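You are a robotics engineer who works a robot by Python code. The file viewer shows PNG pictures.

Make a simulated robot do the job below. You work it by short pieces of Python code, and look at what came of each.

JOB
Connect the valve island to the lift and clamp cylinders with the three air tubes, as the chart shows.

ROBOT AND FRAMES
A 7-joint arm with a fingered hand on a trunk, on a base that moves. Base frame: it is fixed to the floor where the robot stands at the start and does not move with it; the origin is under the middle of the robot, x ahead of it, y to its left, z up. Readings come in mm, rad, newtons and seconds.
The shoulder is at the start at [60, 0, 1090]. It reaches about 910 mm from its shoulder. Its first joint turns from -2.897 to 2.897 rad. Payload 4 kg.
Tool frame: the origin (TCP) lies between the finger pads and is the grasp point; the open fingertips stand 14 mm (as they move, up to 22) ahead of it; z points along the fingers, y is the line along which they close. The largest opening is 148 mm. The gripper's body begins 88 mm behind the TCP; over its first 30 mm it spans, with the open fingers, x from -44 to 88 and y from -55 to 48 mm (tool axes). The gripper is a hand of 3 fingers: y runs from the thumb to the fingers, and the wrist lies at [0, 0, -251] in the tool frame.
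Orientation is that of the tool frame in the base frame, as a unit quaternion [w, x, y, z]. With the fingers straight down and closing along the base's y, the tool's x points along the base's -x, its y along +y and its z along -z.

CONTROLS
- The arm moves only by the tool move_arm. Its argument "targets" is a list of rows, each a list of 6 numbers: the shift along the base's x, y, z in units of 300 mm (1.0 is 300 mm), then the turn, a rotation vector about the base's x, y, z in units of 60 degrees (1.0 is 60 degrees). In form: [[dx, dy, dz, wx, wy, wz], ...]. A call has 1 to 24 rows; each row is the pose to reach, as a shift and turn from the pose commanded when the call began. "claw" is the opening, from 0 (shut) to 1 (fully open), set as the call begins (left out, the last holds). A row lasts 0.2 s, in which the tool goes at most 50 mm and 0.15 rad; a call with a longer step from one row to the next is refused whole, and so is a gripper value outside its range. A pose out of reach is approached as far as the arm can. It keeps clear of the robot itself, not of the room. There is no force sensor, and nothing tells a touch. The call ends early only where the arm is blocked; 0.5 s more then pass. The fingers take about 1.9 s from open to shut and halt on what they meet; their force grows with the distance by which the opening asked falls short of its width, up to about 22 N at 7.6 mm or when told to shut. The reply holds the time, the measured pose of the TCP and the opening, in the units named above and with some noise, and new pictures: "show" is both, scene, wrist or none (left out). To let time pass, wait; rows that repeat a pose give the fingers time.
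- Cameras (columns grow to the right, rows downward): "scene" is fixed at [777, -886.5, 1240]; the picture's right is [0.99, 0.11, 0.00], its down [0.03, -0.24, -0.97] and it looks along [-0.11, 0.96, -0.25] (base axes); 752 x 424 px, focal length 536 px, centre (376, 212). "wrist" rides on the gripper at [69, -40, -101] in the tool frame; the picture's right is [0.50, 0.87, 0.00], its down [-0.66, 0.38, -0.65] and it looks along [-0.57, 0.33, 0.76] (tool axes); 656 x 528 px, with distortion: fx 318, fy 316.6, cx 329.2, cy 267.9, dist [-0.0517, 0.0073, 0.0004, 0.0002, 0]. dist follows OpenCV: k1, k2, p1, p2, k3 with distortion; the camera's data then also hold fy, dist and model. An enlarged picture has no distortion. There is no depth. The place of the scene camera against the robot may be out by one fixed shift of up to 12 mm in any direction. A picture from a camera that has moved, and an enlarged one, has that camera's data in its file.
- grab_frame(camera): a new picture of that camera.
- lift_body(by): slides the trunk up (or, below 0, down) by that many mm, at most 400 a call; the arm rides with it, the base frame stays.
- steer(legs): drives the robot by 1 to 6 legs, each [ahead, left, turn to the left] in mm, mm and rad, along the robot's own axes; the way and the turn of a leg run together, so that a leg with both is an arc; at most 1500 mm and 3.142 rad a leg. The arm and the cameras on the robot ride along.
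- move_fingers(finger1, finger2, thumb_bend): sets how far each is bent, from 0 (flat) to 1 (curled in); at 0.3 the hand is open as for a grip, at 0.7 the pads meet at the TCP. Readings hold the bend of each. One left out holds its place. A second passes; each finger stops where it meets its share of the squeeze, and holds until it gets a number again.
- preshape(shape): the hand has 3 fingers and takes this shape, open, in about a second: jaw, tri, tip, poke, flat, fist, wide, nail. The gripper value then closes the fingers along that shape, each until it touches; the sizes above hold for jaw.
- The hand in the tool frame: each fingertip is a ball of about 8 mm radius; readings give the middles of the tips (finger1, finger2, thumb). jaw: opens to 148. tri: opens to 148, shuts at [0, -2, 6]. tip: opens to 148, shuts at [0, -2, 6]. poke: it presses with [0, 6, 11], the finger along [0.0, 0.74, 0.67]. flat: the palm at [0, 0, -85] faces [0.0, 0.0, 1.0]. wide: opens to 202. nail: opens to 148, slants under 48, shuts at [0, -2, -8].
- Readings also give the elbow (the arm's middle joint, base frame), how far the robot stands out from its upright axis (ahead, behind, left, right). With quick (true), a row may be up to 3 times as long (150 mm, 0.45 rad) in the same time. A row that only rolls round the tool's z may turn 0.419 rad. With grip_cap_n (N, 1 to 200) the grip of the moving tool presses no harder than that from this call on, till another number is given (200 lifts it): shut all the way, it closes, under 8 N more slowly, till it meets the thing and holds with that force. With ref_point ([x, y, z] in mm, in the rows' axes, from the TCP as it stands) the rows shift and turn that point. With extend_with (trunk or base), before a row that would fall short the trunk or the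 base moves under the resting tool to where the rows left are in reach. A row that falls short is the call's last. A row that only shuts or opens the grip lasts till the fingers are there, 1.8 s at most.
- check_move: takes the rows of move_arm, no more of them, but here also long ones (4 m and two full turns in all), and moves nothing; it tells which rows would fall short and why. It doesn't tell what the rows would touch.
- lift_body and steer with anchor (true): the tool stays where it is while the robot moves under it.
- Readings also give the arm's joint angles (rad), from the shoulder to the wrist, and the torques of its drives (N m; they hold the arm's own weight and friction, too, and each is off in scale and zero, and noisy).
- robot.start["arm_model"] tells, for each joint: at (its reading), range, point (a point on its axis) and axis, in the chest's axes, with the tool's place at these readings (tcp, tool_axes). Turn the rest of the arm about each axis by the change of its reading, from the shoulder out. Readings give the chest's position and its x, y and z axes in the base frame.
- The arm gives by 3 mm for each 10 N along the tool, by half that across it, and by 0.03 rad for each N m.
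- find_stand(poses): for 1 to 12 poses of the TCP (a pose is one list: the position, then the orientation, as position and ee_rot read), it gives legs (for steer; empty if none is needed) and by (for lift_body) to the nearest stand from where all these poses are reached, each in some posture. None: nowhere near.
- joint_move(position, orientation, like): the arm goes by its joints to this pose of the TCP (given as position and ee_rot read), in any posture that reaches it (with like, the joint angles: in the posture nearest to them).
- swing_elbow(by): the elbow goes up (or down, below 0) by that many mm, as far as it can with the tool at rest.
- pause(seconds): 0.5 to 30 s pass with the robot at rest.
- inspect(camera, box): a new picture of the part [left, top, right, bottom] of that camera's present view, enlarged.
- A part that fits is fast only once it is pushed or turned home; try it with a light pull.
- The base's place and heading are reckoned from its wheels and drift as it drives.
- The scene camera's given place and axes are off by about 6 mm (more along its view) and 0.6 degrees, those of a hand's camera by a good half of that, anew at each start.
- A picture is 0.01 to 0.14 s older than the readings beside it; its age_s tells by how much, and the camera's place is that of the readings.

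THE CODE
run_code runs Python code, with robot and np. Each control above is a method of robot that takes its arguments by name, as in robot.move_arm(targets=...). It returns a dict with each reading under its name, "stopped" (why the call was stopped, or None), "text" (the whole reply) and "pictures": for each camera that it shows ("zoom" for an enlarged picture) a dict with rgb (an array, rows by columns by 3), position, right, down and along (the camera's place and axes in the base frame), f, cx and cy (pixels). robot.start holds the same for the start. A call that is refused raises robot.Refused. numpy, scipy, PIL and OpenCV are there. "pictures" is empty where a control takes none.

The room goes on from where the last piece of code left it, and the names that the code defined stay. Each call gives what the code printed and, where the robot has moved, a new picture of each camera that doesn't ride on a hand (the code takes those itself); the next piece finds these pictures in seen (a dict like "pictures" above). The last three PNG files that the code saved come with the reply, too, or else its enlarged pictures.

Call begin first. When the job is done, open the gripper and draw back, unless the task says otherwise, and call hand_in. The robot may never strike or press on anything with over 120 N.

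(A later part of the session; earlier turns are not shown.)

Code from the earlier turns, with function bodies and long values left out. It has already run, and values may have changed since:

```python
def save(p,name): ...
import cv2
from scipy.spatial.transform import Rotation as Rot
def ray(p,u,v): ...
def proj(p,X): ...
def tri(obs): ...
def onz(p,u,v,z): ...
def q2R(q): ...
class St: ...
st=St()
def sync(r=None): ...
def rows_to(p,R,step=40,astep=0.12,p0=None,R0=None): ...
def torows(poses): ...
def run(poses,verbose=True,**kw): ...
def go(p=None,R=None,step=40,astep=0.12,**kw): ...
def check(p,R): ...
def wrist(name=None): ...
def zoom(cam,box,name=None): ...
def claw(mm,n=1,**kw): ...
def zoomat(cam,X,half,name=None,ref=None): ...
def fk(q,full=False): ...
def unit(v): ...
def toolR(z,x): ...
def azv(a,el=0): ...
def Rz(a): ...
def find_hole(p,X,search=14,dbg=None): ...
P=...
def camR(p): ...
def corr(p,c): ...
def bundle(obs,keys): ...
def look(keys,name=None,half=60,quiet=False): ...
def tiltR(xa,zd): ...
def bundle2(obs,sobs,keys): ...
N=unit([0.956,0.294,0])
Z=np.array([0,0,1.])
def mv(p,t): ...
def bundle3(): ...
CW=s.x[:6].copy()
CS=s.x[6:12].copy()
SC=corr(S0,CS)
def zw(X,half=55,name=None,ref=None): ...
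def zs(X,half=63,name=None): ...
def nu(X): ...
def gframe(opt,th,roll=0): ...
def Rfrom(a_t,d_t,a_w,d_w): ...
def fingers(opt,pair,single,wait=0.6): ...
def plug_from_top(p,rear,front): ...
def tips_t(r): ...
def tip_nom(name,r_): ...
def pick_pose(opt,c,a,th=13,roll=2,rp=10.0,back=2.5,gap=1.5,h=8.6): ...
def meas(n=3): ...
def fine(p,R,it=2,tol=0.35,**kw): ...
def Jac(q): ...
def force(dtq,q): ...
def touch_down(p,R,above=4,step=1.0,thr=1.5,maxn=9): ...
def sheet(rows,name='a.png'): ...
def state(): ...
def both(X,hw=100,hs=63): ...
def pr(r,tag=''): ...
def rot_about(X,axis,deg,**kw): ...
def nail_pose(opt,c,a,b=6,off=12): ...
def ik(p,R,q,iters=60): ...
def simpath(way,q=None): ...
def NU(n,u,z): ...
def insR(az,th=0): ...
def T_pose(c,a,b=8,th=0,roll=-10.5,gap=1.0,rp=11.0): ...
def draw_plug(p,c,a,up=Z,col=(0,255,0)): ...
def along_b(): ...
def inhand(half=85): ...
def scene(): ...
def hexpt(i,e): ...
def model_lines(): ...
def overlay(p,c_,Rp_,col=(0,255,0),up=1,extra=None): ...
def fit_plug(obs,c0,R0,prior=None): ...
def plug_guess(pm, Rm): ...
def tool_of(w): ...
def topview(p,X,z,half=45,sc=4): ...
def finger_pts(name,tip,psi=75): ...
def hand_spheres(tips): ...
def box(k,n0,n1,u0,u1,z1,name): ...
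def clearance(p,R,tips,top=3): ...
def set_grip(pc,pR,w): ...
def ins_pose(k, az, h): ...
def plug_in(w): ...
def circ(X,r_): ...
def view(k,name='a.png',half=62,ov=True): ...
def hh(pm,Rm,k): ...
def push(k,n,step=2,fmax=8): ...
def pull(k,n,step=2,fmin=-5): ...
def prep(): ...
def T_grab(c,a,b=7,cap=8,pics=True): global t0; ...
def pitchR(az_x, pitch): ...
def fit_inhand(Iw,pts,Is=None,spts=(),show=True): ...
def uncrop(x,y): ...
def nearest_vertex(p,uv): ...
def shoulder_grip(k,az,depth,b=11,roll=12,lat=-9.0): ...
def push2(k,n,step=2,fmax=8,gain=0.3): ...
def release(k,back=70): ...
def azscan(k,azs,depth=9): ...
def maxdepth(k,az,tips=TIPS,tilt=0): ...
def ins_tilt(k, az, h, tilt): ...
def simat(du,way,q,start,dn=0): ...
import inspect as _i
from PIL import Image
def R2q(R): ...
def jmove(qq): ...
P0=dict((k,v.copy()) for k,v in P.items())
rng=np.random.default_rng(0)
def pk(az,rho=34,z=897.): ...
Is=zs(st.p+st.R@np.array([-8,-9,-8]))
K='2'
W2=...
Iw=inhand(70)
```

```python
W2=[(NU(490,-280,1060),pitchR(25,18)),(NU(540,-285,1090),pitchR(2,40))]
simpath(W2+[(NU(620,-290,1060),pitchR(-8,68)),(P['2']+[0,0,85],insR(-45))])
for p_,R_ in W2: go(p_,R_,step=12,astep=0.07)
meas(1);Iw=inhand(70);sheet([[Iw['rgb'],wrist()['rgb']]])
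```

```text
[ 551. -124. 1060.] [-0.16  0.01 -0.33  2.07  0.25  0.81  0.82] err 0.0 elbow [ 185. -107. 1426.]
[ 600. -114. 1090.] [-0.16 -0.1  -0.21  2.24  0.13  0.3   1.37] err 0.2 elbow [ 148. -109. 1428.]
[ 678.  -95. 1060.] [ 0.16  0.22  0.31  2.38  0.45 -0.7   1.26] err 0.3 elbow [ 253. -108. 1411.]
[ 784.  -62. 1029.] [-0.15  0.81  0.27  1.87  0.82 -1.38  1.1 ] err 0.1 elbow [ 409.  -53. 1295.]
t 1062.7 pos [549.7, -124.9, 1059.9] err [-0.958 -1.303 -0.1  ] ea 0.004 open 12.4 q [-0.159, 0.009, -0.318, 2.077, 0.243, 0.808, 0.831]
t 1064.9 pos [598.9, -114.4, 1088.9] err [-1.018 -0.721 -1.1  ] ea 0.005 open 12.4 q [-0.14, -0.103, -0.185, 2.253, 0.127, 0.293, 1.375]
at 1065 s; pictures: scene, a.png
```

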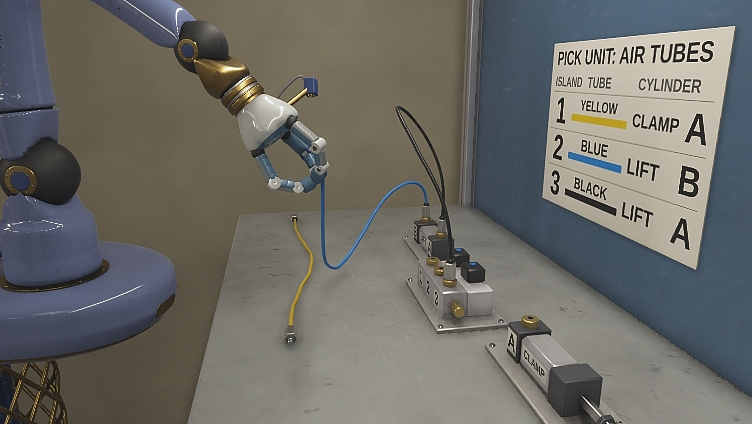

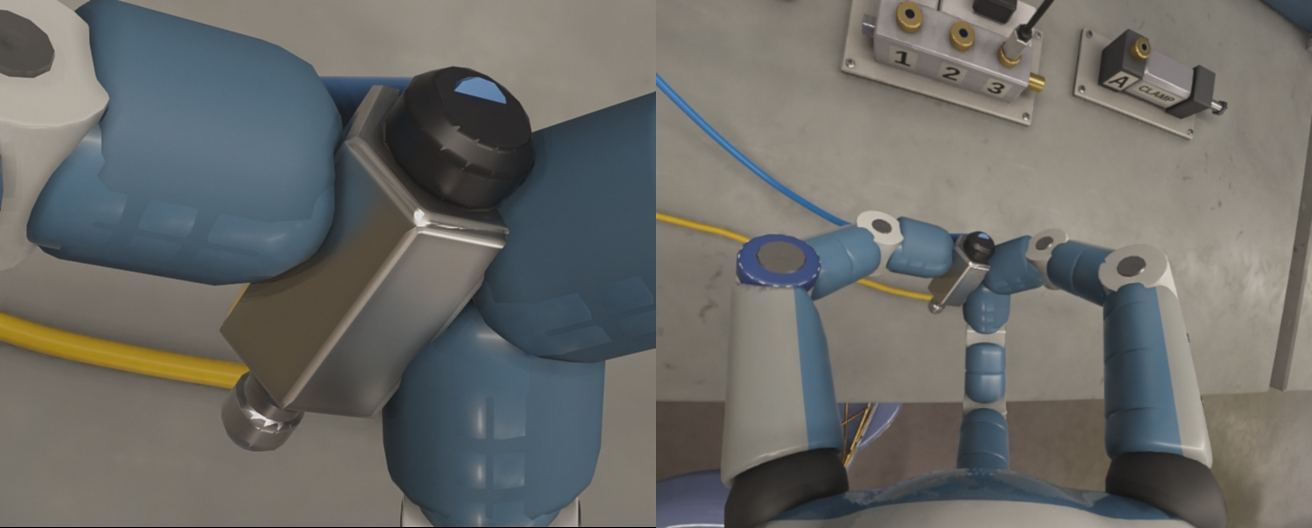

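```python
from scipy.optimize import minimize
NS=30
def rod(T0_,A,B,Lg,Ltot=600.,obst=None):
    l=Ltot/NS
    def f(x):
        v=x.reshape(-1,3);nv=np.linalg.norm(v,axis=1,keepdims=True);T=v/nv
        X=A+np.cumsum(T,0)*l
        Tp=np.vstack([Z,T]);d=np.diff(Tp,axis=0);kk=np.full(NS,Lg**3/l);kk[0]*=2
        E=0.5*(kk*(d**2).sum(1)).sum();gT=kk[:,None]*d;gT[:-1]-=(kk[1:,None]*d[1:])
        gX=np.zeros_like(X);E+=l*(X[:,2]-A[2]).sum();gX[:,2]+=l
        e=X[-1]-B;E+=0.5*200*e@e;gX[-1]+=200*e
        pen=np.maximum(883-X[:,2],0);E+=0.5*30*(pen**2).sum();gX[:,2]-=30*pen
        if obst is not None:
            D=X[:,None]-obst[None];r=np.linalg.norm(D,axis=2);pe=np.maximum(14-r,0);E+=0.5*5*(pe**2).sum();gX-=5*((pe/r)[...,None]*D).sum(1)
        gT+=l*np.cumsum(gX[::-1],0)[::-1]
        g=(gT-(gT*T).sum(1,keepdims=True)*T)/nv
        return E/1e4,g.ravel()/1e4
    o=minimize(f,T0_.ravel(),jac=True,method='L-BFGS-B',options=dict(maxiter=3000,maxcor=30,ftol=1e-13))
    T=o.x.reshape(-1,3);T=T/np.linalg.norm(T,axis=1,keepdims=True);return T,np.vstack([A,A+np.cumsum(T,0)*l]),o.fun
def drawX(im,s,X,col,up=2):
    uv=(proj(s,X)*up+(up-1)/2).round().astype(np.int32);cv2.polylines(im,[uv],False,col,1,cv2.LINE_AA)
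s=corr(scene(),CS);im=cv2.resize(s['rgb'],None,fx=2,fy=2,interpolation=cv2.INTER_CUBIC)
Ab=P0['lB']+Z*31.5;Bb=st.p+st.R@(st.gc-st.ga*19.3)
t=np.linspace(0,1,NS);hd=unit((Bb-Ab)*[1,1,0]);ang=np.interp(t,[0,.3,.6,1],np.radians([90,-50,0,70]))
Tin=np.cos(ang)[:,None]*hd+np.sin(ang)[:,None]*Z
RS={}
for Lg,col in ((70,(255,0,0)),(90,(0,255,0)),(110,(255,255,0)),(140,(255,0,255))):
    T,X,E=rod(Tin,Ab,Bb,Lg,610);RS[Lg]=T;drawX(im,s,X,col)
Image.fromarray(im[150:750,450:1100]).save('s.png')
```

```text
at 1065 s; pictures: s.png
```

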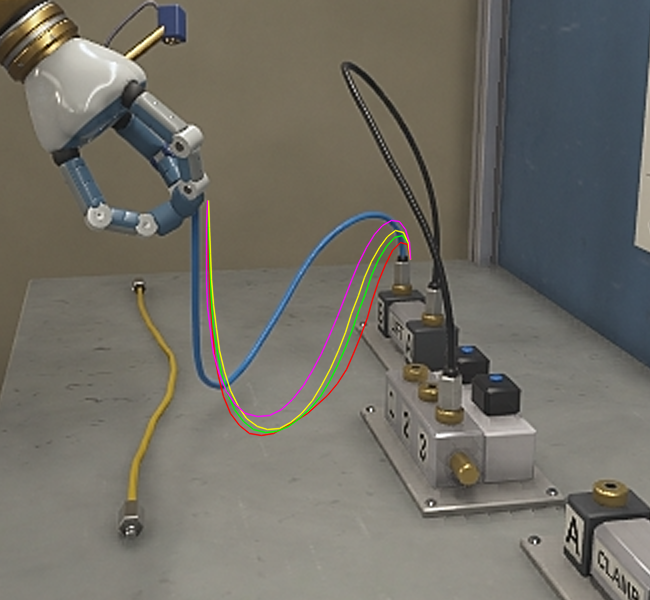

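```python
im=cv2.resize(s['rgb'],None,fx=2,fy=2,interpolation=cv2.INTER_CUBIC)
print(proj(s,Ab),proj(SC,Ab),proj(corr(SC,CS),Ab))
s2=dict(s);s2['cx']=s['cx']-(proj(s,Ab)[0][0]-427)
Ak=P0['lA']+Z*31.5;Bk=P0['3']+Z*31.5
for Lg,col in ((140,(255,0,0)),(180,(0,255,0)),(230,(255,255,0))):
    T,X,E=rod(RS[140],Ab,Bb,Lg,600);RS[Lg]=T;drawX(im,s2,X,col)
    hd=unit((Bk-Ak));ang=np.radians(np.linspace(90,-100,NS));Tk=np.cos(ang)[:,None]*hd+np.sin(ang)[:,None]*unit(Z-0.2*N)
    T,X,E=rod(Tk,Ak,Bk,Lg,600);drawX(im,s2,X,col);print(Lg,nu(X[X[:,2].argmax()]))
Image.fromarray(im[150:750,450:1100]).save('s.png')
```

```text
[[429.591 204.404]] [[426.401 202.993]] [[429.591 204.404]]
140 [ 722.227  -99.449 1034.267]
180 [ 683.358  -86.266 1070.948]
230 [ 758.176 -225.685 1206.7  ]
at 1065 s; pictures: s.png
```

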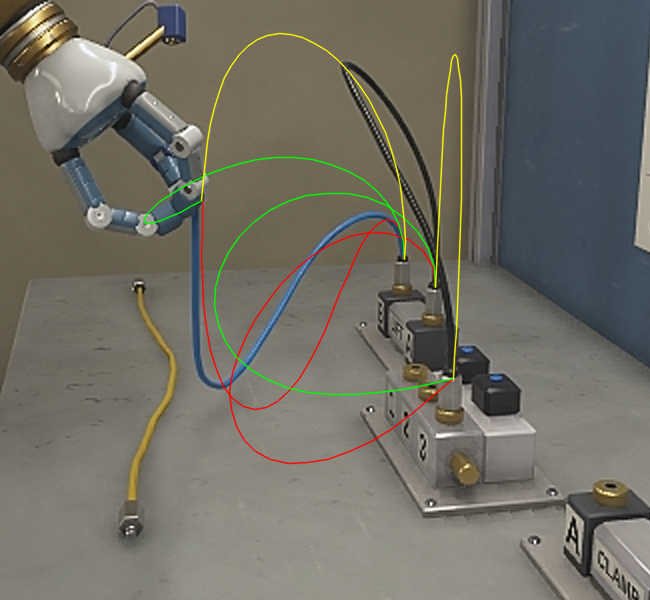

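```python
th=np.linspace(0,1,60);hd=unit(Bk-Ak)
ang=np.radians(90-180*th+32*np.sin(2*np.pi*th)*1.0);Tk=np.cos(ang)[:,None]*hd+np.sin(ang)[:,None]*Z
Xk=np.vstack([Ak,Ak+np.cumsum(Tk,0)*10]);Xk+=(Bk-Xk[-1])*np.linspace(0,1,61)[:,None];hk=(Xk[:,2]-976)/(Xk[:,2].max()-976);Xk-=N*55*hk[:,None]**1.7;print(nu(Xk[30]))
def simrod(pts,T,Lg=160,n=5,obst=Xk):
    out=[];p0_=pts[0]
    for p_ in pts[1:]:
        for i in range(n): T,X,E=rod(T+rng.normal(0,.002,T.shape),Ab,p0_+(p_-p0_)*(i+1)/n,Lg,600,obst)
        p0_=p_;out.append(X);print(nu(p_).round(),'exit dir',nu(-T[-1]).round(2),'top',nu(X[X[:,2].argmax()]).round(),'low',nu(X[X[:,2].argmin()]).round(),'front',nu(X[(X@N).argmin()]).round())
    return T,out
Tb,Xb,E=rod(RS[140],Ab,Bb,155,600)
C2=P0['2']+Z*31.5
Ta,oa=simrod([Bb,NU(630,-290,1085),C2+Z*75,C2],Tb);print()
Th,oh=simrod([Bb,NU(600,-150,1300),NU(680,-60,1430),NU(650,-180,1250),NU(660,-260,1130),C2+Z*75,C2],Tb)
im=cv2.resize(s['rgb'],None,fx=2,fy=2,interpolation=cv2.INTER_CUBIC);drawX(im,s2,Xk,(255,255,255))
for X in oa: drawX(im,s2,X,(255,0,0))
for X in oh: drawX(im,s2,X,(0,255,0))
Image.fromarray(im[0:750,450:1100]).save('s.png')
```

```text
code133:3: RuntimeWarning: invalid value encountered in power
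  Xk=np.vstack([Ak,Ak+np.cumsum(Tk,0)*10]);Xk+=(Bk-Xk[-1])*np.linspace(0,1,61)[:,None];hk=(Xk[:,2]-976)/(Xk[:,2].max()-976);Xk-=N*55*hk[:,None]**1.7;print(nu(Xk[30]))
[ 705.595 -216.009 1220.807]
[ 630. -290. 1085.] exit dir [-0.25  0.51 -0.82] top [ 549. -281. 1105.] low [ 536. -101.  971.] front [ 522. -177.  990.]
[ 731. -290. 1051.] exit dir [-0.25  0.51 -0.82] top [ 548. -280. 1105.] low [ 535. -101.  971.] front [ 521. -176.  990.]
[ 731. -290.  976.] exit dir [-0.24  0.5  -0.83] top [ 547. -280. 1105.] low [ 535. -100.  971.] front [ 521. -176.  990.]

[ 600. -150. 1300.] exit dir [-0.26  0.51 -0.82] top [ 549. -281. 1104.] low [ 536. -101.  971.] front [ 522. -176.  989.]
[ 680.  -60. 1430.] exit dir [-0.26  0.51 -0.82] top [ 549. -280. 1104.] low [ 536. -101.  971.] front [ 522. -176.  989.]
[ 650. -180. 1250.] exit dir [-0.24  0.5  -0.83] top [ 549. -281. 1104.] low [ 536. -101.  970.] front [ 523. -176.  988.]
[ 660. -260. 1130.] exit dir [-0.25  0.5  -0.83] top [ 549. -280. 1104.] low [ 536. -101.  970.] front [ 522. -177.  988.]
[ 731. -290. 1051.] exit dir [-0.24  0.5  -0.83] top [ 549. -280. 1104.] low [ 537. -101.  971.] front [ 523. -176.  989.]
[ 731. -290.  976.] exit dir [-0.25  0.5  -0.83] top [ 549. -279. 1105.] low [ 537. -100.  971.] front [ 523. -176.  989.]
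code131:21: RuntimeWarning: invalid value encountered in cast
  uv=(proj(s,X)*up+(up-1)/2).round().astype(np.int32);cv2.polylines(im,[uv],False,col,1,cv2.LINE_AA)
at 1065 s; pictures: s.png
```

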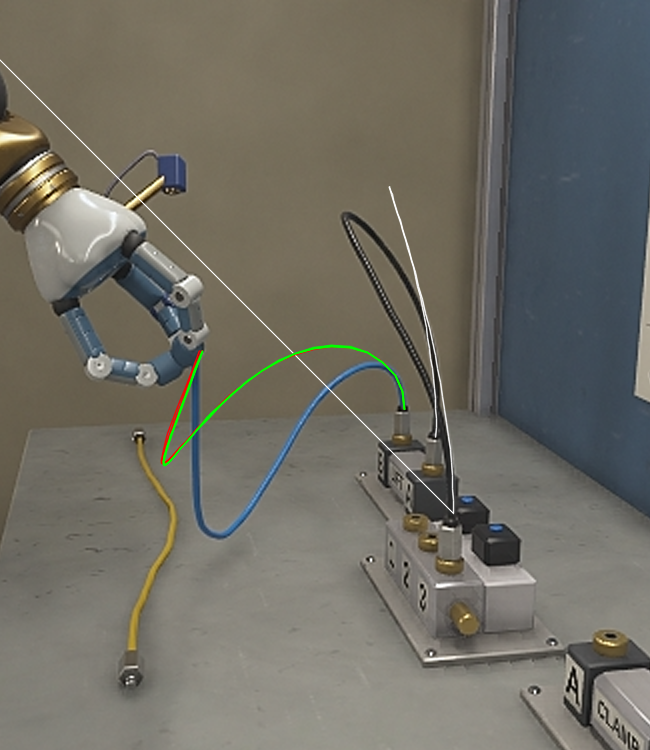

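```python
Xk=np.vstack([Ak,Ak+np.cumsum(Tk,0)*10]);Xk+=(Bk-Xk[-1])*np.linspace(0,1,61)[:,None];hk=np.clip((Xk[:,2]-976)/(Xk[:,2].max()-976),0,1);Xk-=N*90*hk[:,None]**2+Z*20*hk[:,None]**2;print(nu(Xk[30]))
def simrod(pts,T,Lg=150,n=5):
    out=[];p0_=pts[0]
    for p_ in pts[1:]:
        for i in range(n): T,X,E=rod(T+rng.normal(0,.002,T.shape),Ab,p0_+(p_-p0_)*(i+1)/n,Lg,600,Xk)
        p0_=p_;out.append(X);print(nu(p_).round(),'exit dir',nu(-T[-1]).round(2),'top',nu(X[X[:,2].argmax()]).round(),'low',nu(X[X[:,2].argmin()]).round(),'front',nu(X[(X@N).argmin()]).round())
    return T,out
Tb,Xb,E=rod(RS[140],Ab,Bb,148,600)
Ta,oa=simrod([Bb,NU(630,-290,1085),C2+Z*75,C2],Tb);print()
Th,oh=simrod([Bb,NU(600,-150,1300),NU(680,-60,1430),NU(620,-180,1250),NU(640,-260,1130),C2+Z*75,C2],Tb)
im=cv2.resize(s['rgb'],None,fx=2,fy=2,interpolation=cv2.INTER_CUBIC);drawX(im,s2,Xk,(255,255,255));drawX(im,s2,Xb,(255,255,0))
for X in oa: drawX(im,s2,X,(255,0,0))
for X in oh: drawX(im,s2,X,(0,255,0))
Image.fromarray(im[0:750,450:1100]).save('s.png')
```

```text
[ 670.595 -216.009 1200.807]
[ 630. -290. 1085.] exit dir [-0.36  0.37 -0.86] top [ 630. -291. 1084.] low [ 568. -128.  944.] front [ 568. -148.  945.]
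[ 731. -290. 1051.] exit dir [-0.49  0.26 -0.83] top [ 731. -291. 1050.] low [ 619. -171.  922.] front [ 606. -114.  935.]
[ 731. -290.  976.] exit dir [-0.53  0.45 -0.72] top [ 724.    8. 1038.] low [ 633. -178.  883.] front [604. -90. 912.]

[ 600. -150. 1300.] exit dir [-0.52 -0.05 -0.85] top [ 599. -151. 1299.] low [790.  15. 976.] front [ 522. -122. 1122.]
[ 680.  -60. 1430.] exit dir [-0.52 -0.35 -0.78] top [ 680.  -60. 1430.] low [790.  15. 976.] front [ 596. -118. 1239.]
[ 620. -180. 1250.] exit dir [-0.51 -0.01 -0.86] top [ 619. -181. 1249.] low [790.  15. 976.] front [ 535. -121. 1065.]
[ 640. -260. 1130.] exit dir [-0.41  0.22 -0.88] top [ 640. -261. 1129.] low [ 567. -106.  967.] front [ 565. -126.  968.]
[ 731. -290. 1051.] exit dir [-0.49  0.26 -0.83] top [ 731. -291. 1050.] low [ 619. -171.  922.] front [ 606. -114.  935.]
[ 731. -290.  976.] exit dir [-0.53  0.45 -0.72] top [ 724.    8. 1038.] low [ 633. -178.  883.] front [604. -90. 912.]
at 1065 s; pictures: s.png
```

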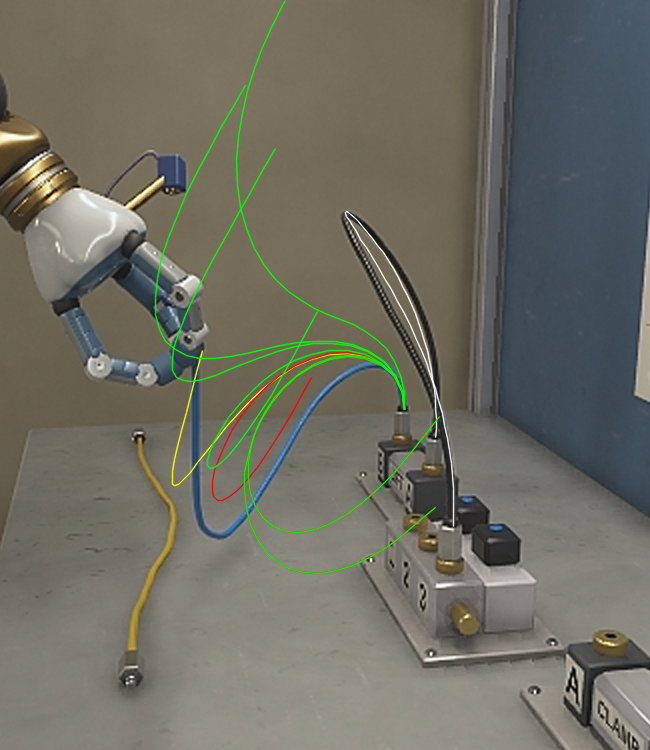

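```python
Bt=NU(412.6,-259.7,888);hd=unit((Bt-Ab)*[1,1,0]);ang=np.interp(t,[0,.3,.6,1],np.radians([90,-45,-10,0]));Tin=np.cos(ang)[:,None]*hd+np.sin(ang)[:,None]*Z
px=np.array([(427,205),(424,187),(414,177),(400,175),(385,178),(375,183),(362,196),(350,212),(337,230),(325,248),(305,268),(280,284),(247,303)],float)
im=cv2.resize(s['rgb'],None,fx=2,fy=2,interpolation=cv2.INTER_CUBIC)
for Lt in (560,580,600):
  for Lg in (130,160,190,220):
    T,X,E=rod(Tin,Ab,Bt,Lg,Lt);uv=proj(SC,X);uu=np.array([np.interp(np.linspace(0,NS,400),np.arange(NS+1),uv[:,i]) for i in (0,1)]).T
    d=np.linalg.norm(uu[None]-px[:,None],axis=2).min(1)
    T2,X2,E=rod(RS[140],Ab,Bb,Lg,Lt);uv2=proj(SC,X2)
    print(Lt,Lg,'rms %.1f'%np.sqrt((d**2).mean()),'top',uv[uv[:,1].argmin()].round(),'| now: top',uv2[:12][uv2[:12,1].argmin()].round(),'low',uv2[uv2[:,1].argmax()].round(),'left',uv2[uv2[:,0].argmin()].round())
print(np.linalg.norm(Bt-Ab),proj(SC,Bb),proj(SC,Bt))
```

```text
560 130 rms 13.3 top [410. 176.] | now: top [418. 184.] low [356. 264.] left [325. 172.]
560 160 rms 4.2 top [402. 168.] | now: top [381. 163.] low [426. 203.] left [307. 199.]
560 190 rms 10.1 top [402. 168.] | now: top [392. 122.] low [426. 203.] left [325. 172.]
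560 220 rms 11.8 top [402. 168.] | now: top [416. 117.] low [426. 203.] left [325. 172.]
580 130 rms 36.9 top [425. 182.] | now: top [417. 184.] low [353. 272.] left [325. 172.]
580 160 rms 10.8 top [395. 171.] | now: top [385. 166.] low [304. 210.] left [304. 210.]
580 190 rms 15.3 top [397. 161.] | now: top [372. 130.] low [426. 203.] left [310. 146.]
580 220 rms 16.9 top [397. 161.] | now: top [405. 112.] low [426. 203.] left [325. 172.]
600 130 rms 12.8 top [408. 166.] | now: top [421. 185.] low [351. 279.] left [325. 172.]
600 160 rms 7.2 top [403. 162.] | now: top [391. 169.] low [303. 221.] left [303. 220.]
600 190 rms 20.4 top [391. 154.] | now: top [361. 138.] low [426. 203.] left [299. 160.]
600 220 rms 21.8 top [391. 155.] | now: top [384. 116.] low [426. 203.] left [315. 138.]
475.5649076764083 [[325.626 171.115]] [[241.062 307.063]]
at 1065 s; pictures: none, as the robot has not moved
```

```python
src=_i.getsource(rod).replace("def rod(T0_,A,B,Lg,Ltot=600.,obst=None):","def rod2(T0_,A,B,Lg,Ltot=600.,obst=None,kend=2.0,Te=-Z):").replace("        gX=np.zeros_like(X);","        de=T[-1]-Te;E+=0.5*kend*Lg**3/l*de@de;gT[-1]+=kend*Lg**3/l*de\n        gX=np.zeros_like(X);")
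exec(src)
hd=unit(Bk-Ak);ang=np.radians(np.linspace(100,-100,NS));Tk2=np.cos(ang)[:,None]*hd+np.sin(ang)[:,None]*unit(Z-0.3*N)
for kend in (2,0):
  for Lg in (130,145,160,175,190,210):
    T,X,E=rod2(Tk2,Ak,Bk,Lg,570,kend=kend);print(kend,Lg,nu(X[15]).round(),proj(SC,X[15]).round())
z1=zs(P0['lA']+Z*90,110);z2=zs(P0['3']+Z*90,110)
w=corr(wrist(),CW);sheet([[z1['rgb'],z2['rgb']],[zw(P0['3']+Z*25,50,None,w)['rgb'],zs(st.p,63)['rgb']]])
```

```text
2 130 [ 626. -183. 1130.] [[366. 145.]]
2 145 [ 760. -218. 1193.] [[450. 107.]]
2 160 [ 760. -218. 1194.] [[450. 107.]]
2 175 [ 760. -218. 1194.] [[450. 107.]]
2 190 [ 760. -218. 1195.] [[450. 107.]]
2 210 [ 760. -218. 1195.] [[450. 107.]]
0 130 [ 590. -166.  923.] [[345. 260.]]
0 145 [ 607. -138.  927.] [[352. 252.]]
0 160 [ 591. -139.  974.] [[343. 228.]]
0 175 [ 587. -147. 1031.] [[341. 199.]]
0 190 [ 606. -165. 1099.] [[352. 162.]]
0 210 [ 759. -222. 1193.] [[450. 108.]]
at 1065 s; pictures: a.png
```

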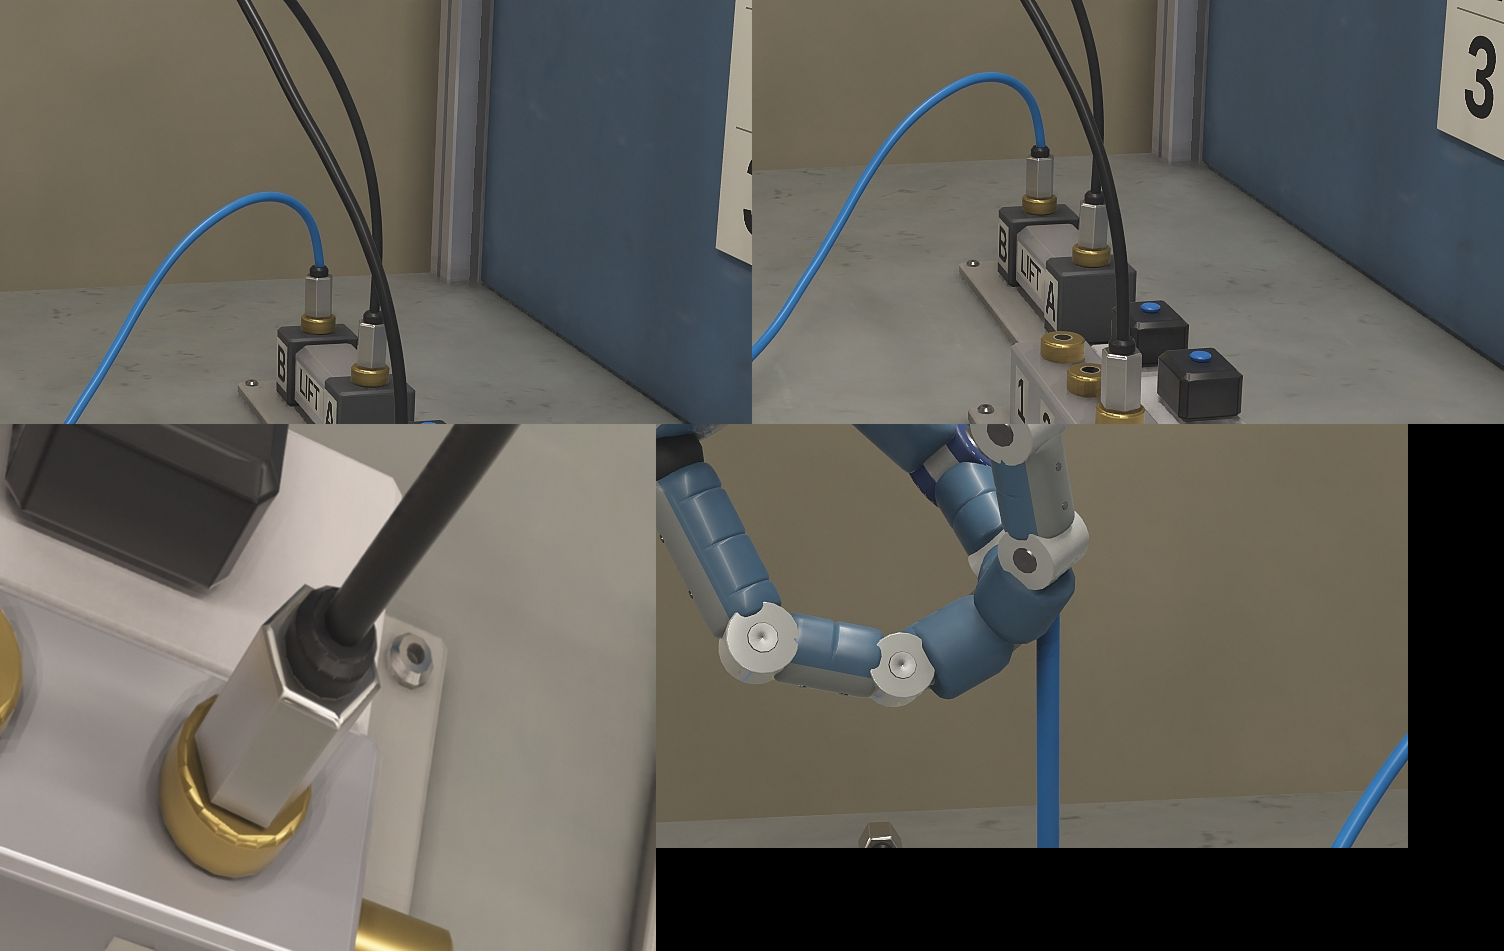

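```python
W2=[(NU(620,-290,1065),pitchR(-8,68)),(NU(680,-270,1040),pitchR(-18,85))]
simpath(W2+[(P['2']+[0,0,85],insR(-47))])
L=[]
for p_,R_ in W2:
    go(p_,R_,step=12,astep=0.07);L.append([wrist()['rgb'],zs(st.p-Z*30,130)['rgb']])
meas(1);print(st.tips);sheet(L)
```

```text
[ 678.  -95. 1065.] [ 0.23  0.21  0.38  2.38  0.48 -0.69  1.22] err 0.5 elbow [ 249. -112. 1412.]
[ 729.  -58. 1040.] [-0.    0.62  0.38  2.18  0.66 -1.32  1.17] err 0.3 elbow [ 368.  -87. 1344.]
[ 784.  -62. 1029.] [-0.1   0.84  0.34  1.84  0.83 -1.43  1.04] err 0.0 elbow [ 415.  -62. 1289.]
t 1068.1 pos [677.7, -94.4, 1065.0] err [-0.154  0.542  0.   ] ea 0.003 open 12.3 q [0.639, 0.283, 0.838, 2.379, 0.564, -0.75, 1.054]
t 1069.8 pos [729.6, -57.1, 1040.5] err [0.276 1.089 0.5  ] ea 0.005 open 12.2 q [0.269, 0.726, 0.71, 2.185, 0.597, -1.44, 1.004]
[[  4.8   5.9  -9.7]
 [ -5.3   5.4  -9.2]
 [ -0.3 -21.1  -9.1]]
at 1070 s; pictures: scene, a.png
```

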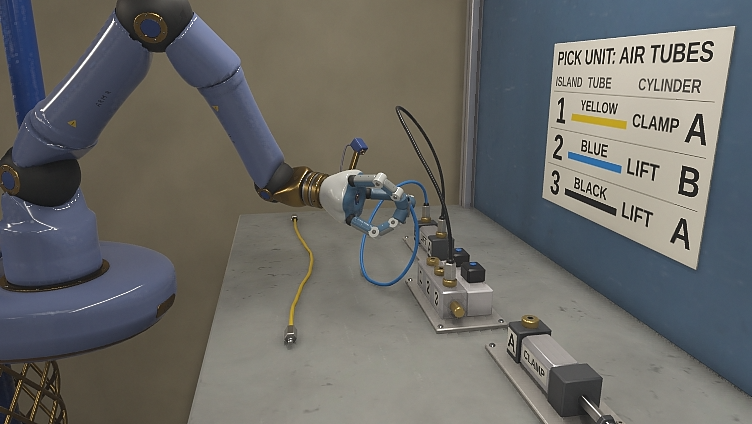

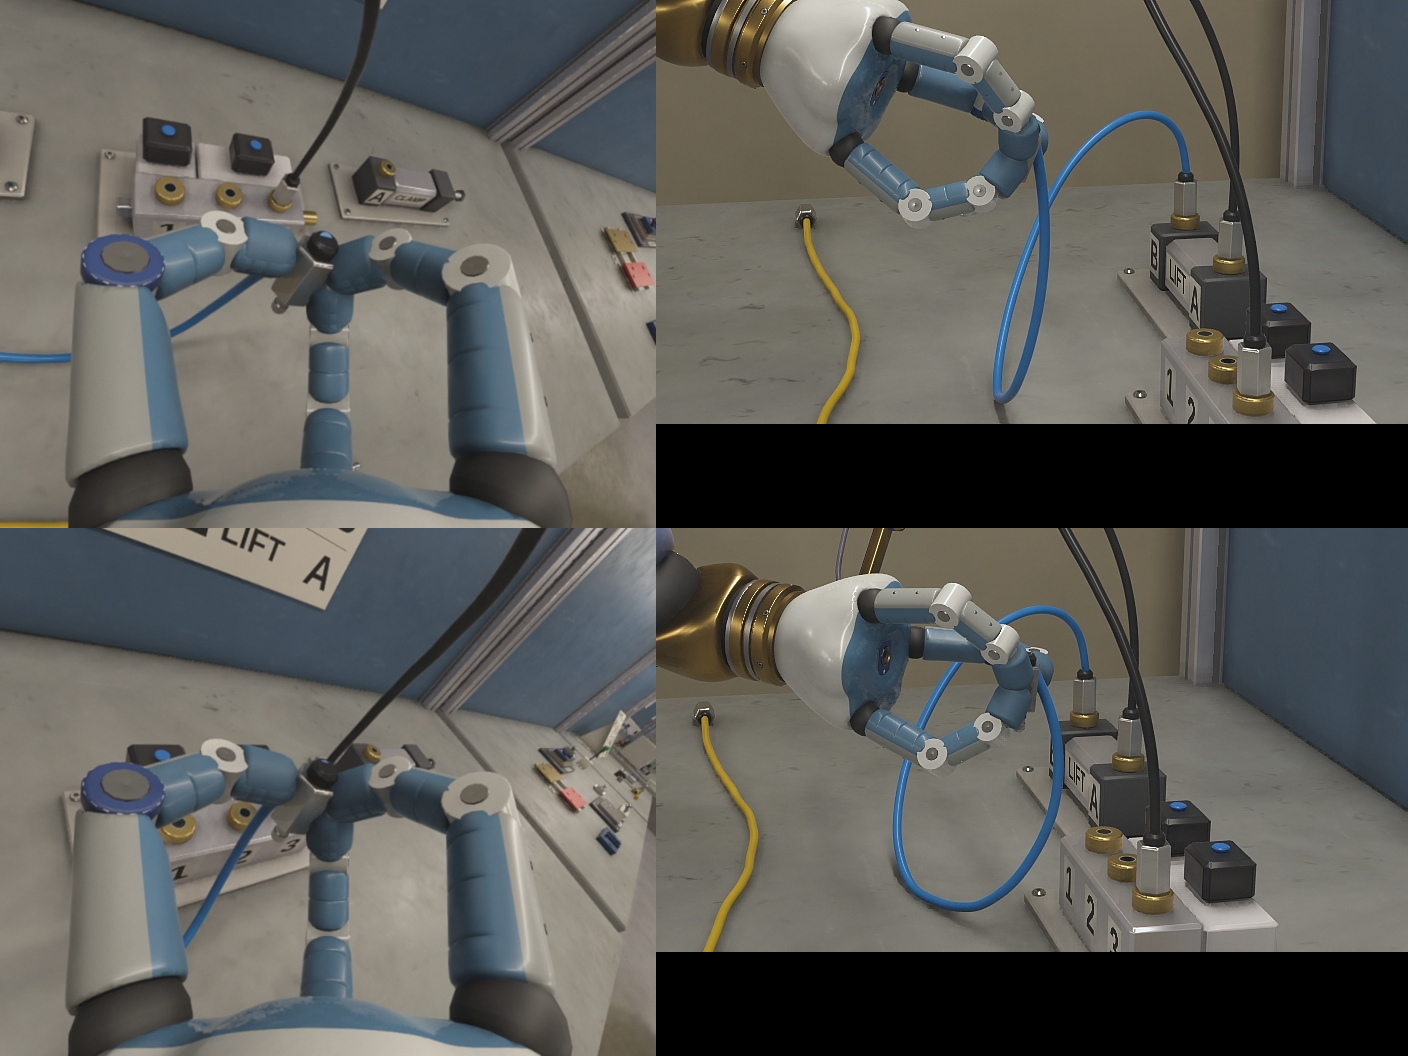

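```python
AZ=-45
p_,R_=ins_pose(K,AZ,45)
simpath([(p_,R_),ins_pose(K,AZ,0)]);print(clearance(p_,R_,st.tips))
go(p_,R_,step=10,astep=0.06);meas(2);print(st.tips)
Iw=inhand(70);Is=zs(st.p+st.R@np.array([-25,-9,-8]));sheet([[Iw['rgb'],Is['rgb']],[wrist()['rgb'],zs(st.p-Z*40,130)['rgb']]])
```

```text
[ 786.  -72. 1018.] [ 0.15  0.93  0.63  1.87  0.66 -1.52  0.92] err 0.0 elbow [ 431. -124. 1268.]
[786. -72. 973.] [ 0.12  1.03  0.58  1.84  0.61 -1.56  0.98] err 0.0 elbow [ 449. -118. 1236.]
[(22.9, 'port3', 'finger2.0'), (37.0, 'port2', 'finger2.2'), (38.8, 'manif', 'finger2.2')]
t 1072.1 pos [785.1, -71.6, 1017.2] err [-1.143  0.11  -0.981] ea 0.005 open 12.2 q [0.152, 0.929, 0.63, 1.878, 0.658, -1.529, 0.927]
[[  4.8   5.9  -9.7]
 [ -5.3   5.4  -9.2]
 [ -0.3 -21.1  -9.1]]
at 1073 s; pictures: scene, a.png
```

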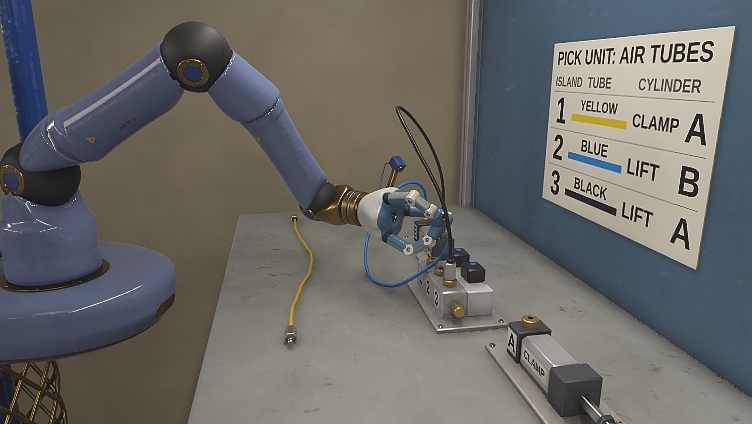

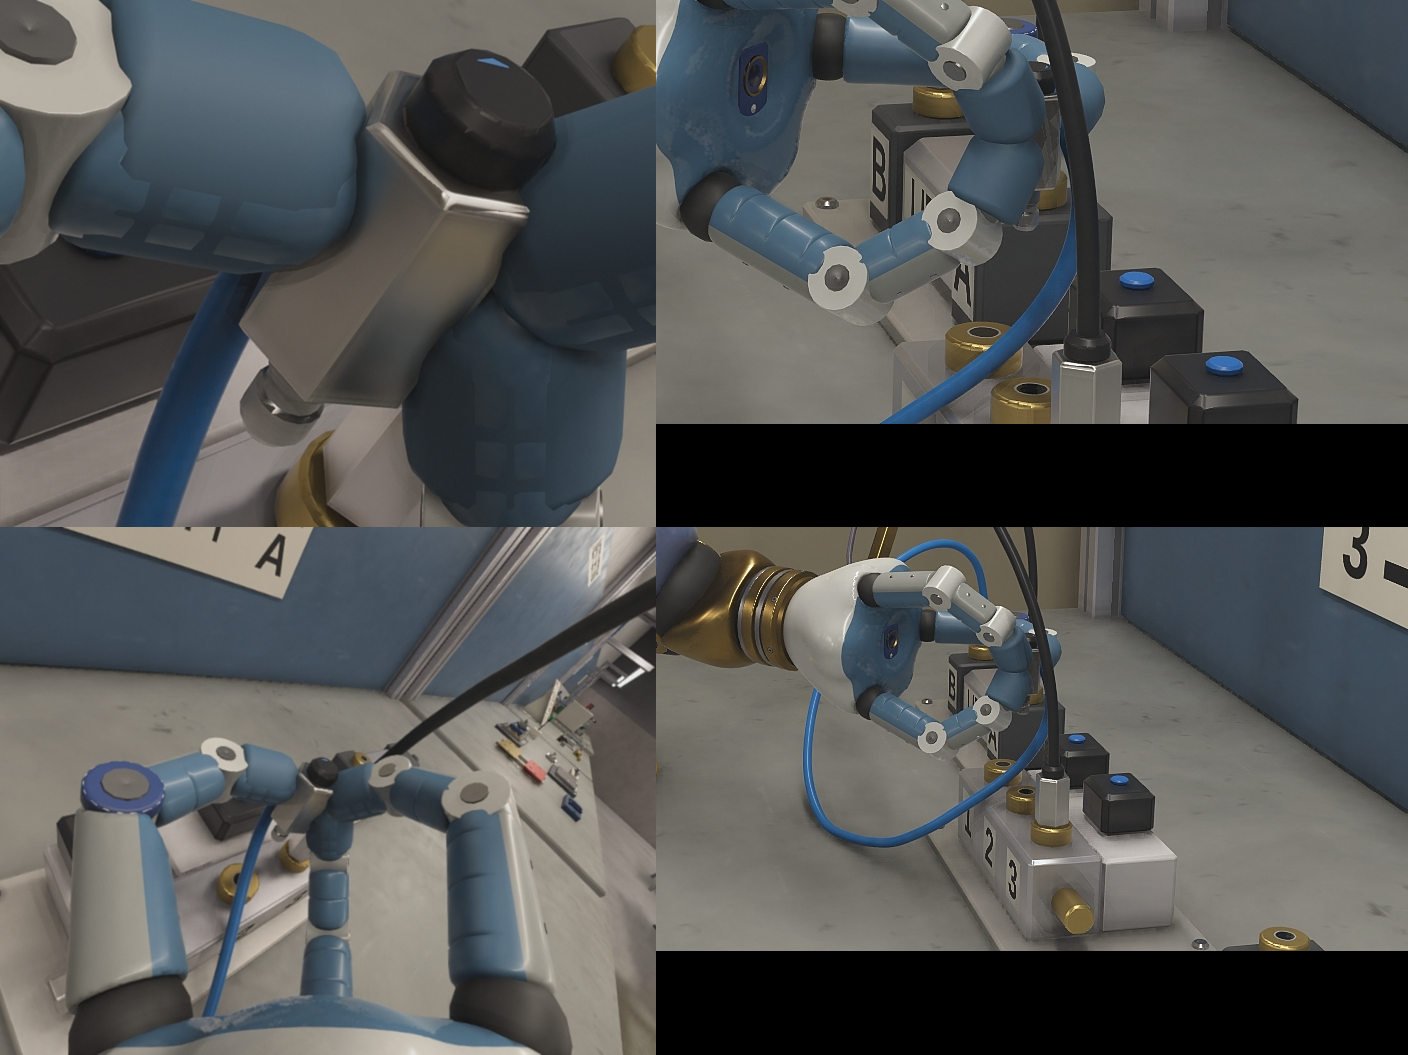

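```python
def rollz(R,deg): return R@Rot.from_rotvec([0,0,np.radians(deg)]).as_matrix()
W2=[(NU(670,-280,1040),insR(-38)),(NU(590,-380,1020),insR(-25)),(NU(560,-430,1000),rollz(insR(-20),-45)),(NU(555,-440,990),rollz(insR(-20),-85)),(NU(555,-440,990),rollz(insR(-55),-85)),(NU(555,-440,990),insR(-55))]
simpath(W2)
for p_,R_ in W2[:4]: go(p_,R_,step=12,astep=0.07)
meas(1);print(st.tips);sheet([[wrist()['rgb'],zs(st.p,100)['rgb']]])
```

```text
[ 723.  -71. 1040.] [ 0.22  0.77  0.64  2.19  0.57 -1.57  1.05] err 0.0 elbow [ 398. -136. 1312.]
[ 676. -190. 1020.] [ 0.57  0.68  0.4   2.44 -0.11 -1.48  1.33] err 0.0 elbow [ 353. -217. 1331.]
[ 662. -246. 1000.] [ 0.52  0.71  0.06  2.39 -0.42 -1.51  0.77] err 0.0 elbow [ 360. -222. 1321.]
[ 660. -257.  990.] [ 0.39  0.75 -0.11  2.37 -0.42 -1.58  0.17] err 0.0 elbow [ 380. -202. 1311.]
[ 660. -257.  990.] [ 0.18  0.77  0.18  2.31  0.61 -1.58 -0.05] err 0.0 elbow [ 401. -140. 1308.]
[ 660. -257.  990.] [ 0.44  0.83  0.46  2.31  0.52 -1.69  1.26] err 0.0 elbow [ 396. -201. 1293.]
t 1074.6 pos [721.4, -70.7, 1041.1] err [-1.306 -0.013  1.1  ] ea 0.005 open 12.2 q [0.239, 0.775, 0.665, 2.194, 0.565, -1.585, 1.047]
t 1077.2 pos [675.3, -189.9, 1020.0] err [-0.334 -0.115  0.   ] ea 0.005 open 11.1 q [0.586, 0.679, 0.426, 2.443, -0.103, -1.477, 1.319]
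t 1080.1 pos [661.0, -247.2, 1001.0] err [-0.657 -0.806  1.   ] ea 0.004 open 10.6 q [0.534, 0.707, 0.077, 2.391, -0.424, -1.51, 0.757]
t 1082.5 pos [659.7, -257.7, 990.4] err [-0.117 -0.278  0.4  ] ea 0.004 open 10.5 q [0.391, 0.752, -0.11, 2.368, -0.421, -1.583, 0.166]
[[  4.6   6.3  -9.2]
 [ -6.    5.   -9.2]
 [  0.7 -20.6  -8.2]]
at 1083 s; pictures: scene, a.png
```

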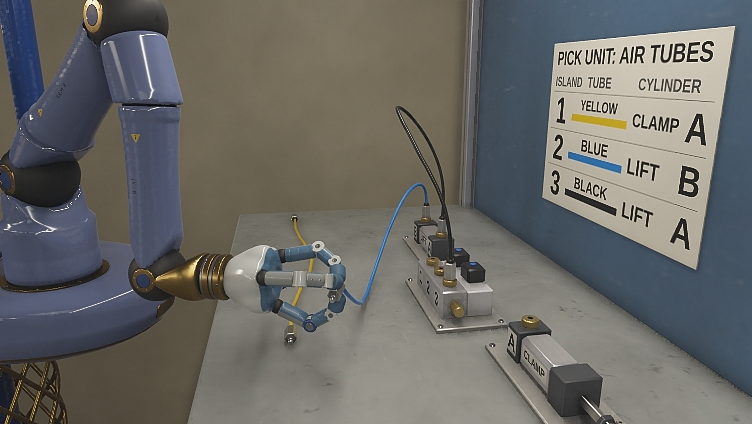

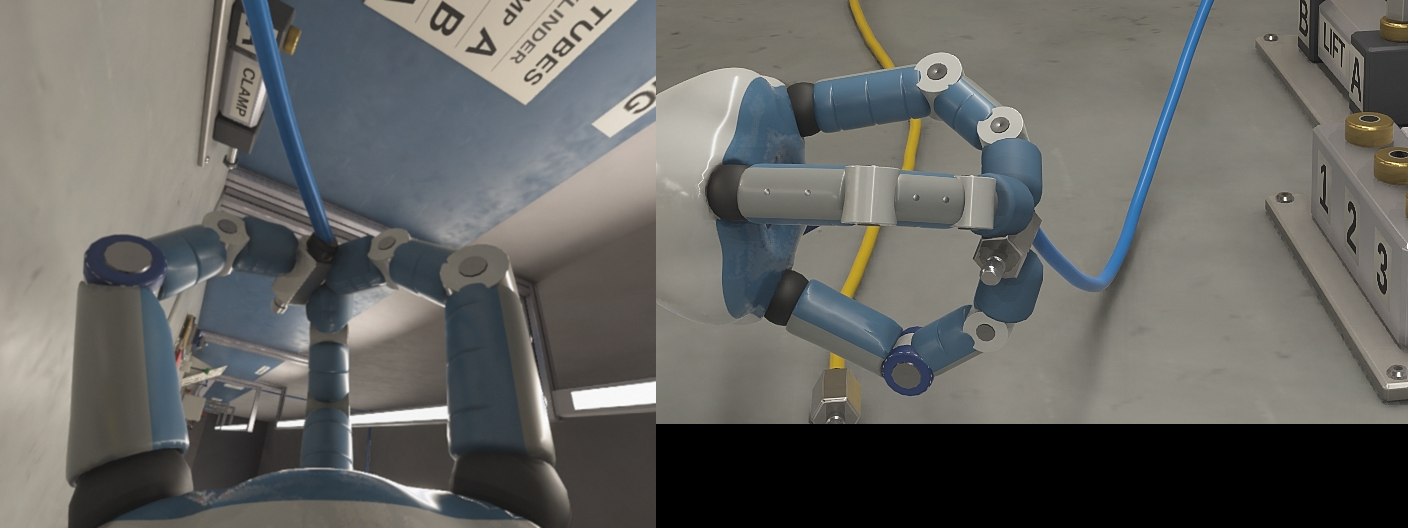

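```python
pw=NU(555,-450,990);L=[]
go(pw,rollz(insR(-62),-85),step=12,astep=0.07);L.append([wrist()['rgb'],zs(st.p,100)['rgb']])
go(pw,rollz(insR(-62),-40),step=12,astep=0.07);L.append([wrist()['rgb'],zs(st.p,100)['rgb']])
meas(1);print(st.tips);sheet(L)
```

```text
t 1085.5 pos [662.9, -266.5, 989.4] err [ 0.143  0.48  -0.6  ] ea 0.002 open 10.5 q [0.162, 0.785, 0.216, 2.238, 0.764, -1.583, -0.11]
t 1088.4 pos [663.3, -267.0, 989.0] err [ 0.543 -0.02  -1.   ] ea 0.004 open 10.5 q [0.319, 0.822, 0.387, 2.236, 0.707, -1.662, 0.583]
[[  4.6   6.3  -9.2]
 [ -6.    5.   -9.2]
 [  0.7 -20.6  -8.2]]
at 1089 s; pictures: scene, a.png
```

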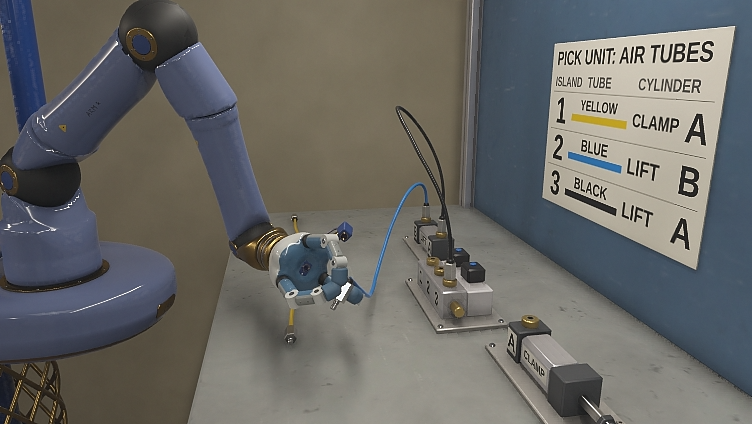

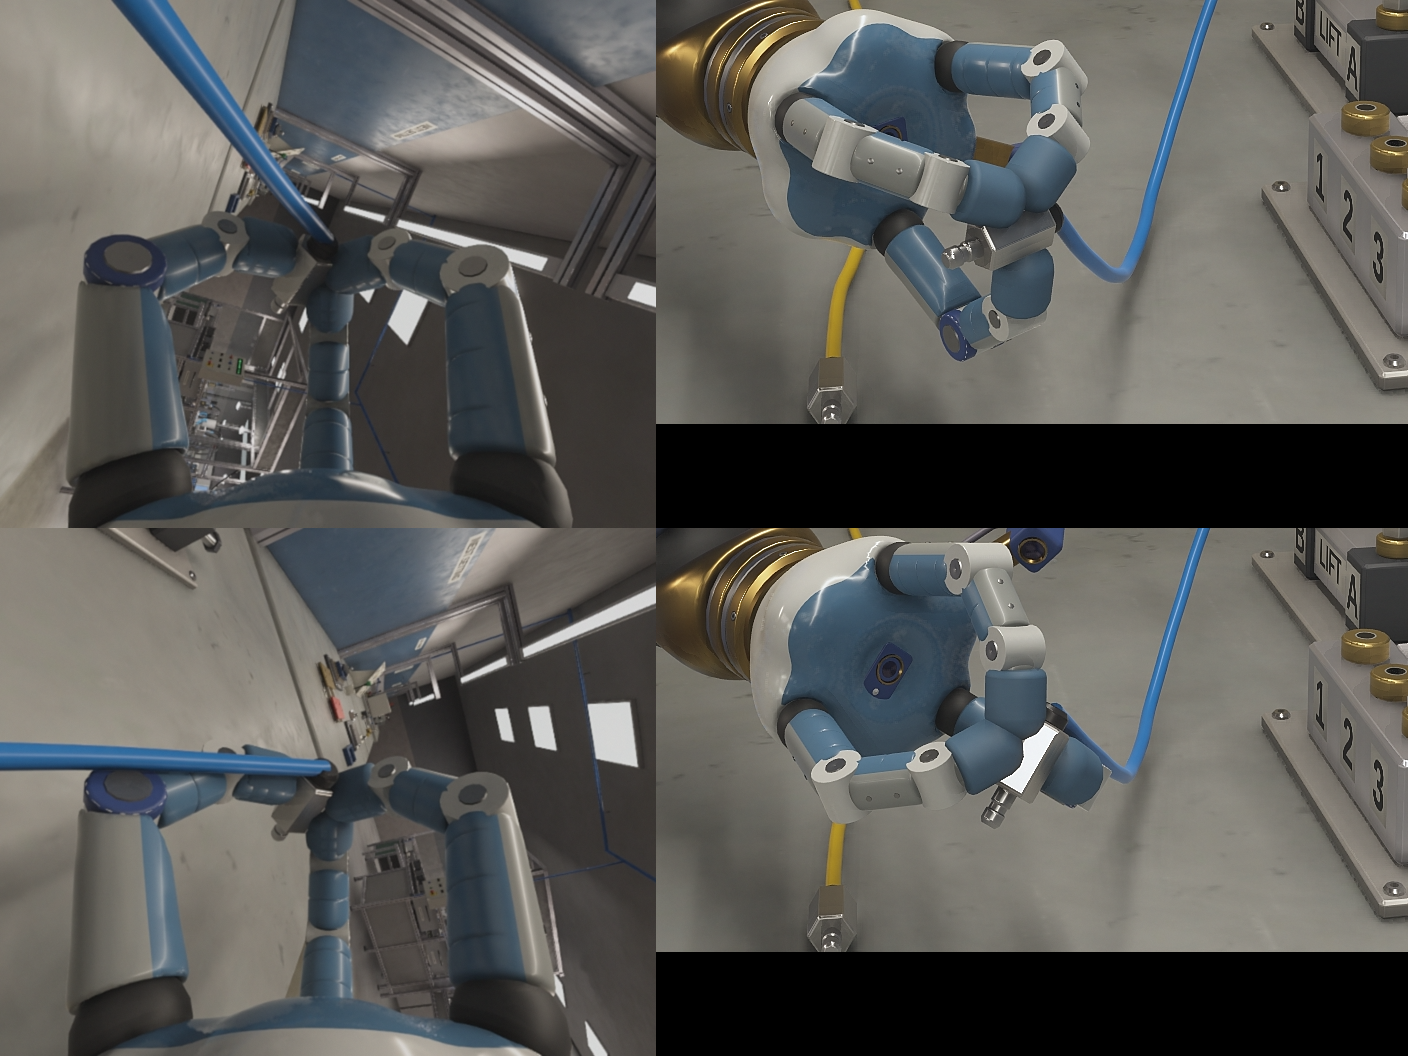

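```python
L=[]
go(pw,insR(-62),step=12,astep=0.07);L.append([wrist()['rgb'],zs(st.p,100)['rgb']])
go(NU(600,-380,1010),insR(-58),step=12,astep=0.07);L.append([wrist()['rgb'],zs(st.p,100)['rgb']])
meas(1);print(st.tips);sheet(L)
```

```text
t 1091.3 pos [661.9, -266.6, 989.4] err [-0.857  0.38  -0.6  ] ea 0.005 open 10.5 q [0.45, 0.871, 0.532, 2.236, 0.644, -1.738, 1.194]
t 1093.3 pos [684.8, -187.2, 1009.4] err [-0.393 -0.355 -0.6  ] ea 0.007 open 10.1 q [0.328, 0.86, 0.63, 2.185, 0.74, -1.763, 1.103]
[[  4.6   6.3  -9.2]
 [ -6.    5.   -9.2]
 [  0.7 -20.6  -8.2]]
at 1094 s; pictures: scene, a.png
```

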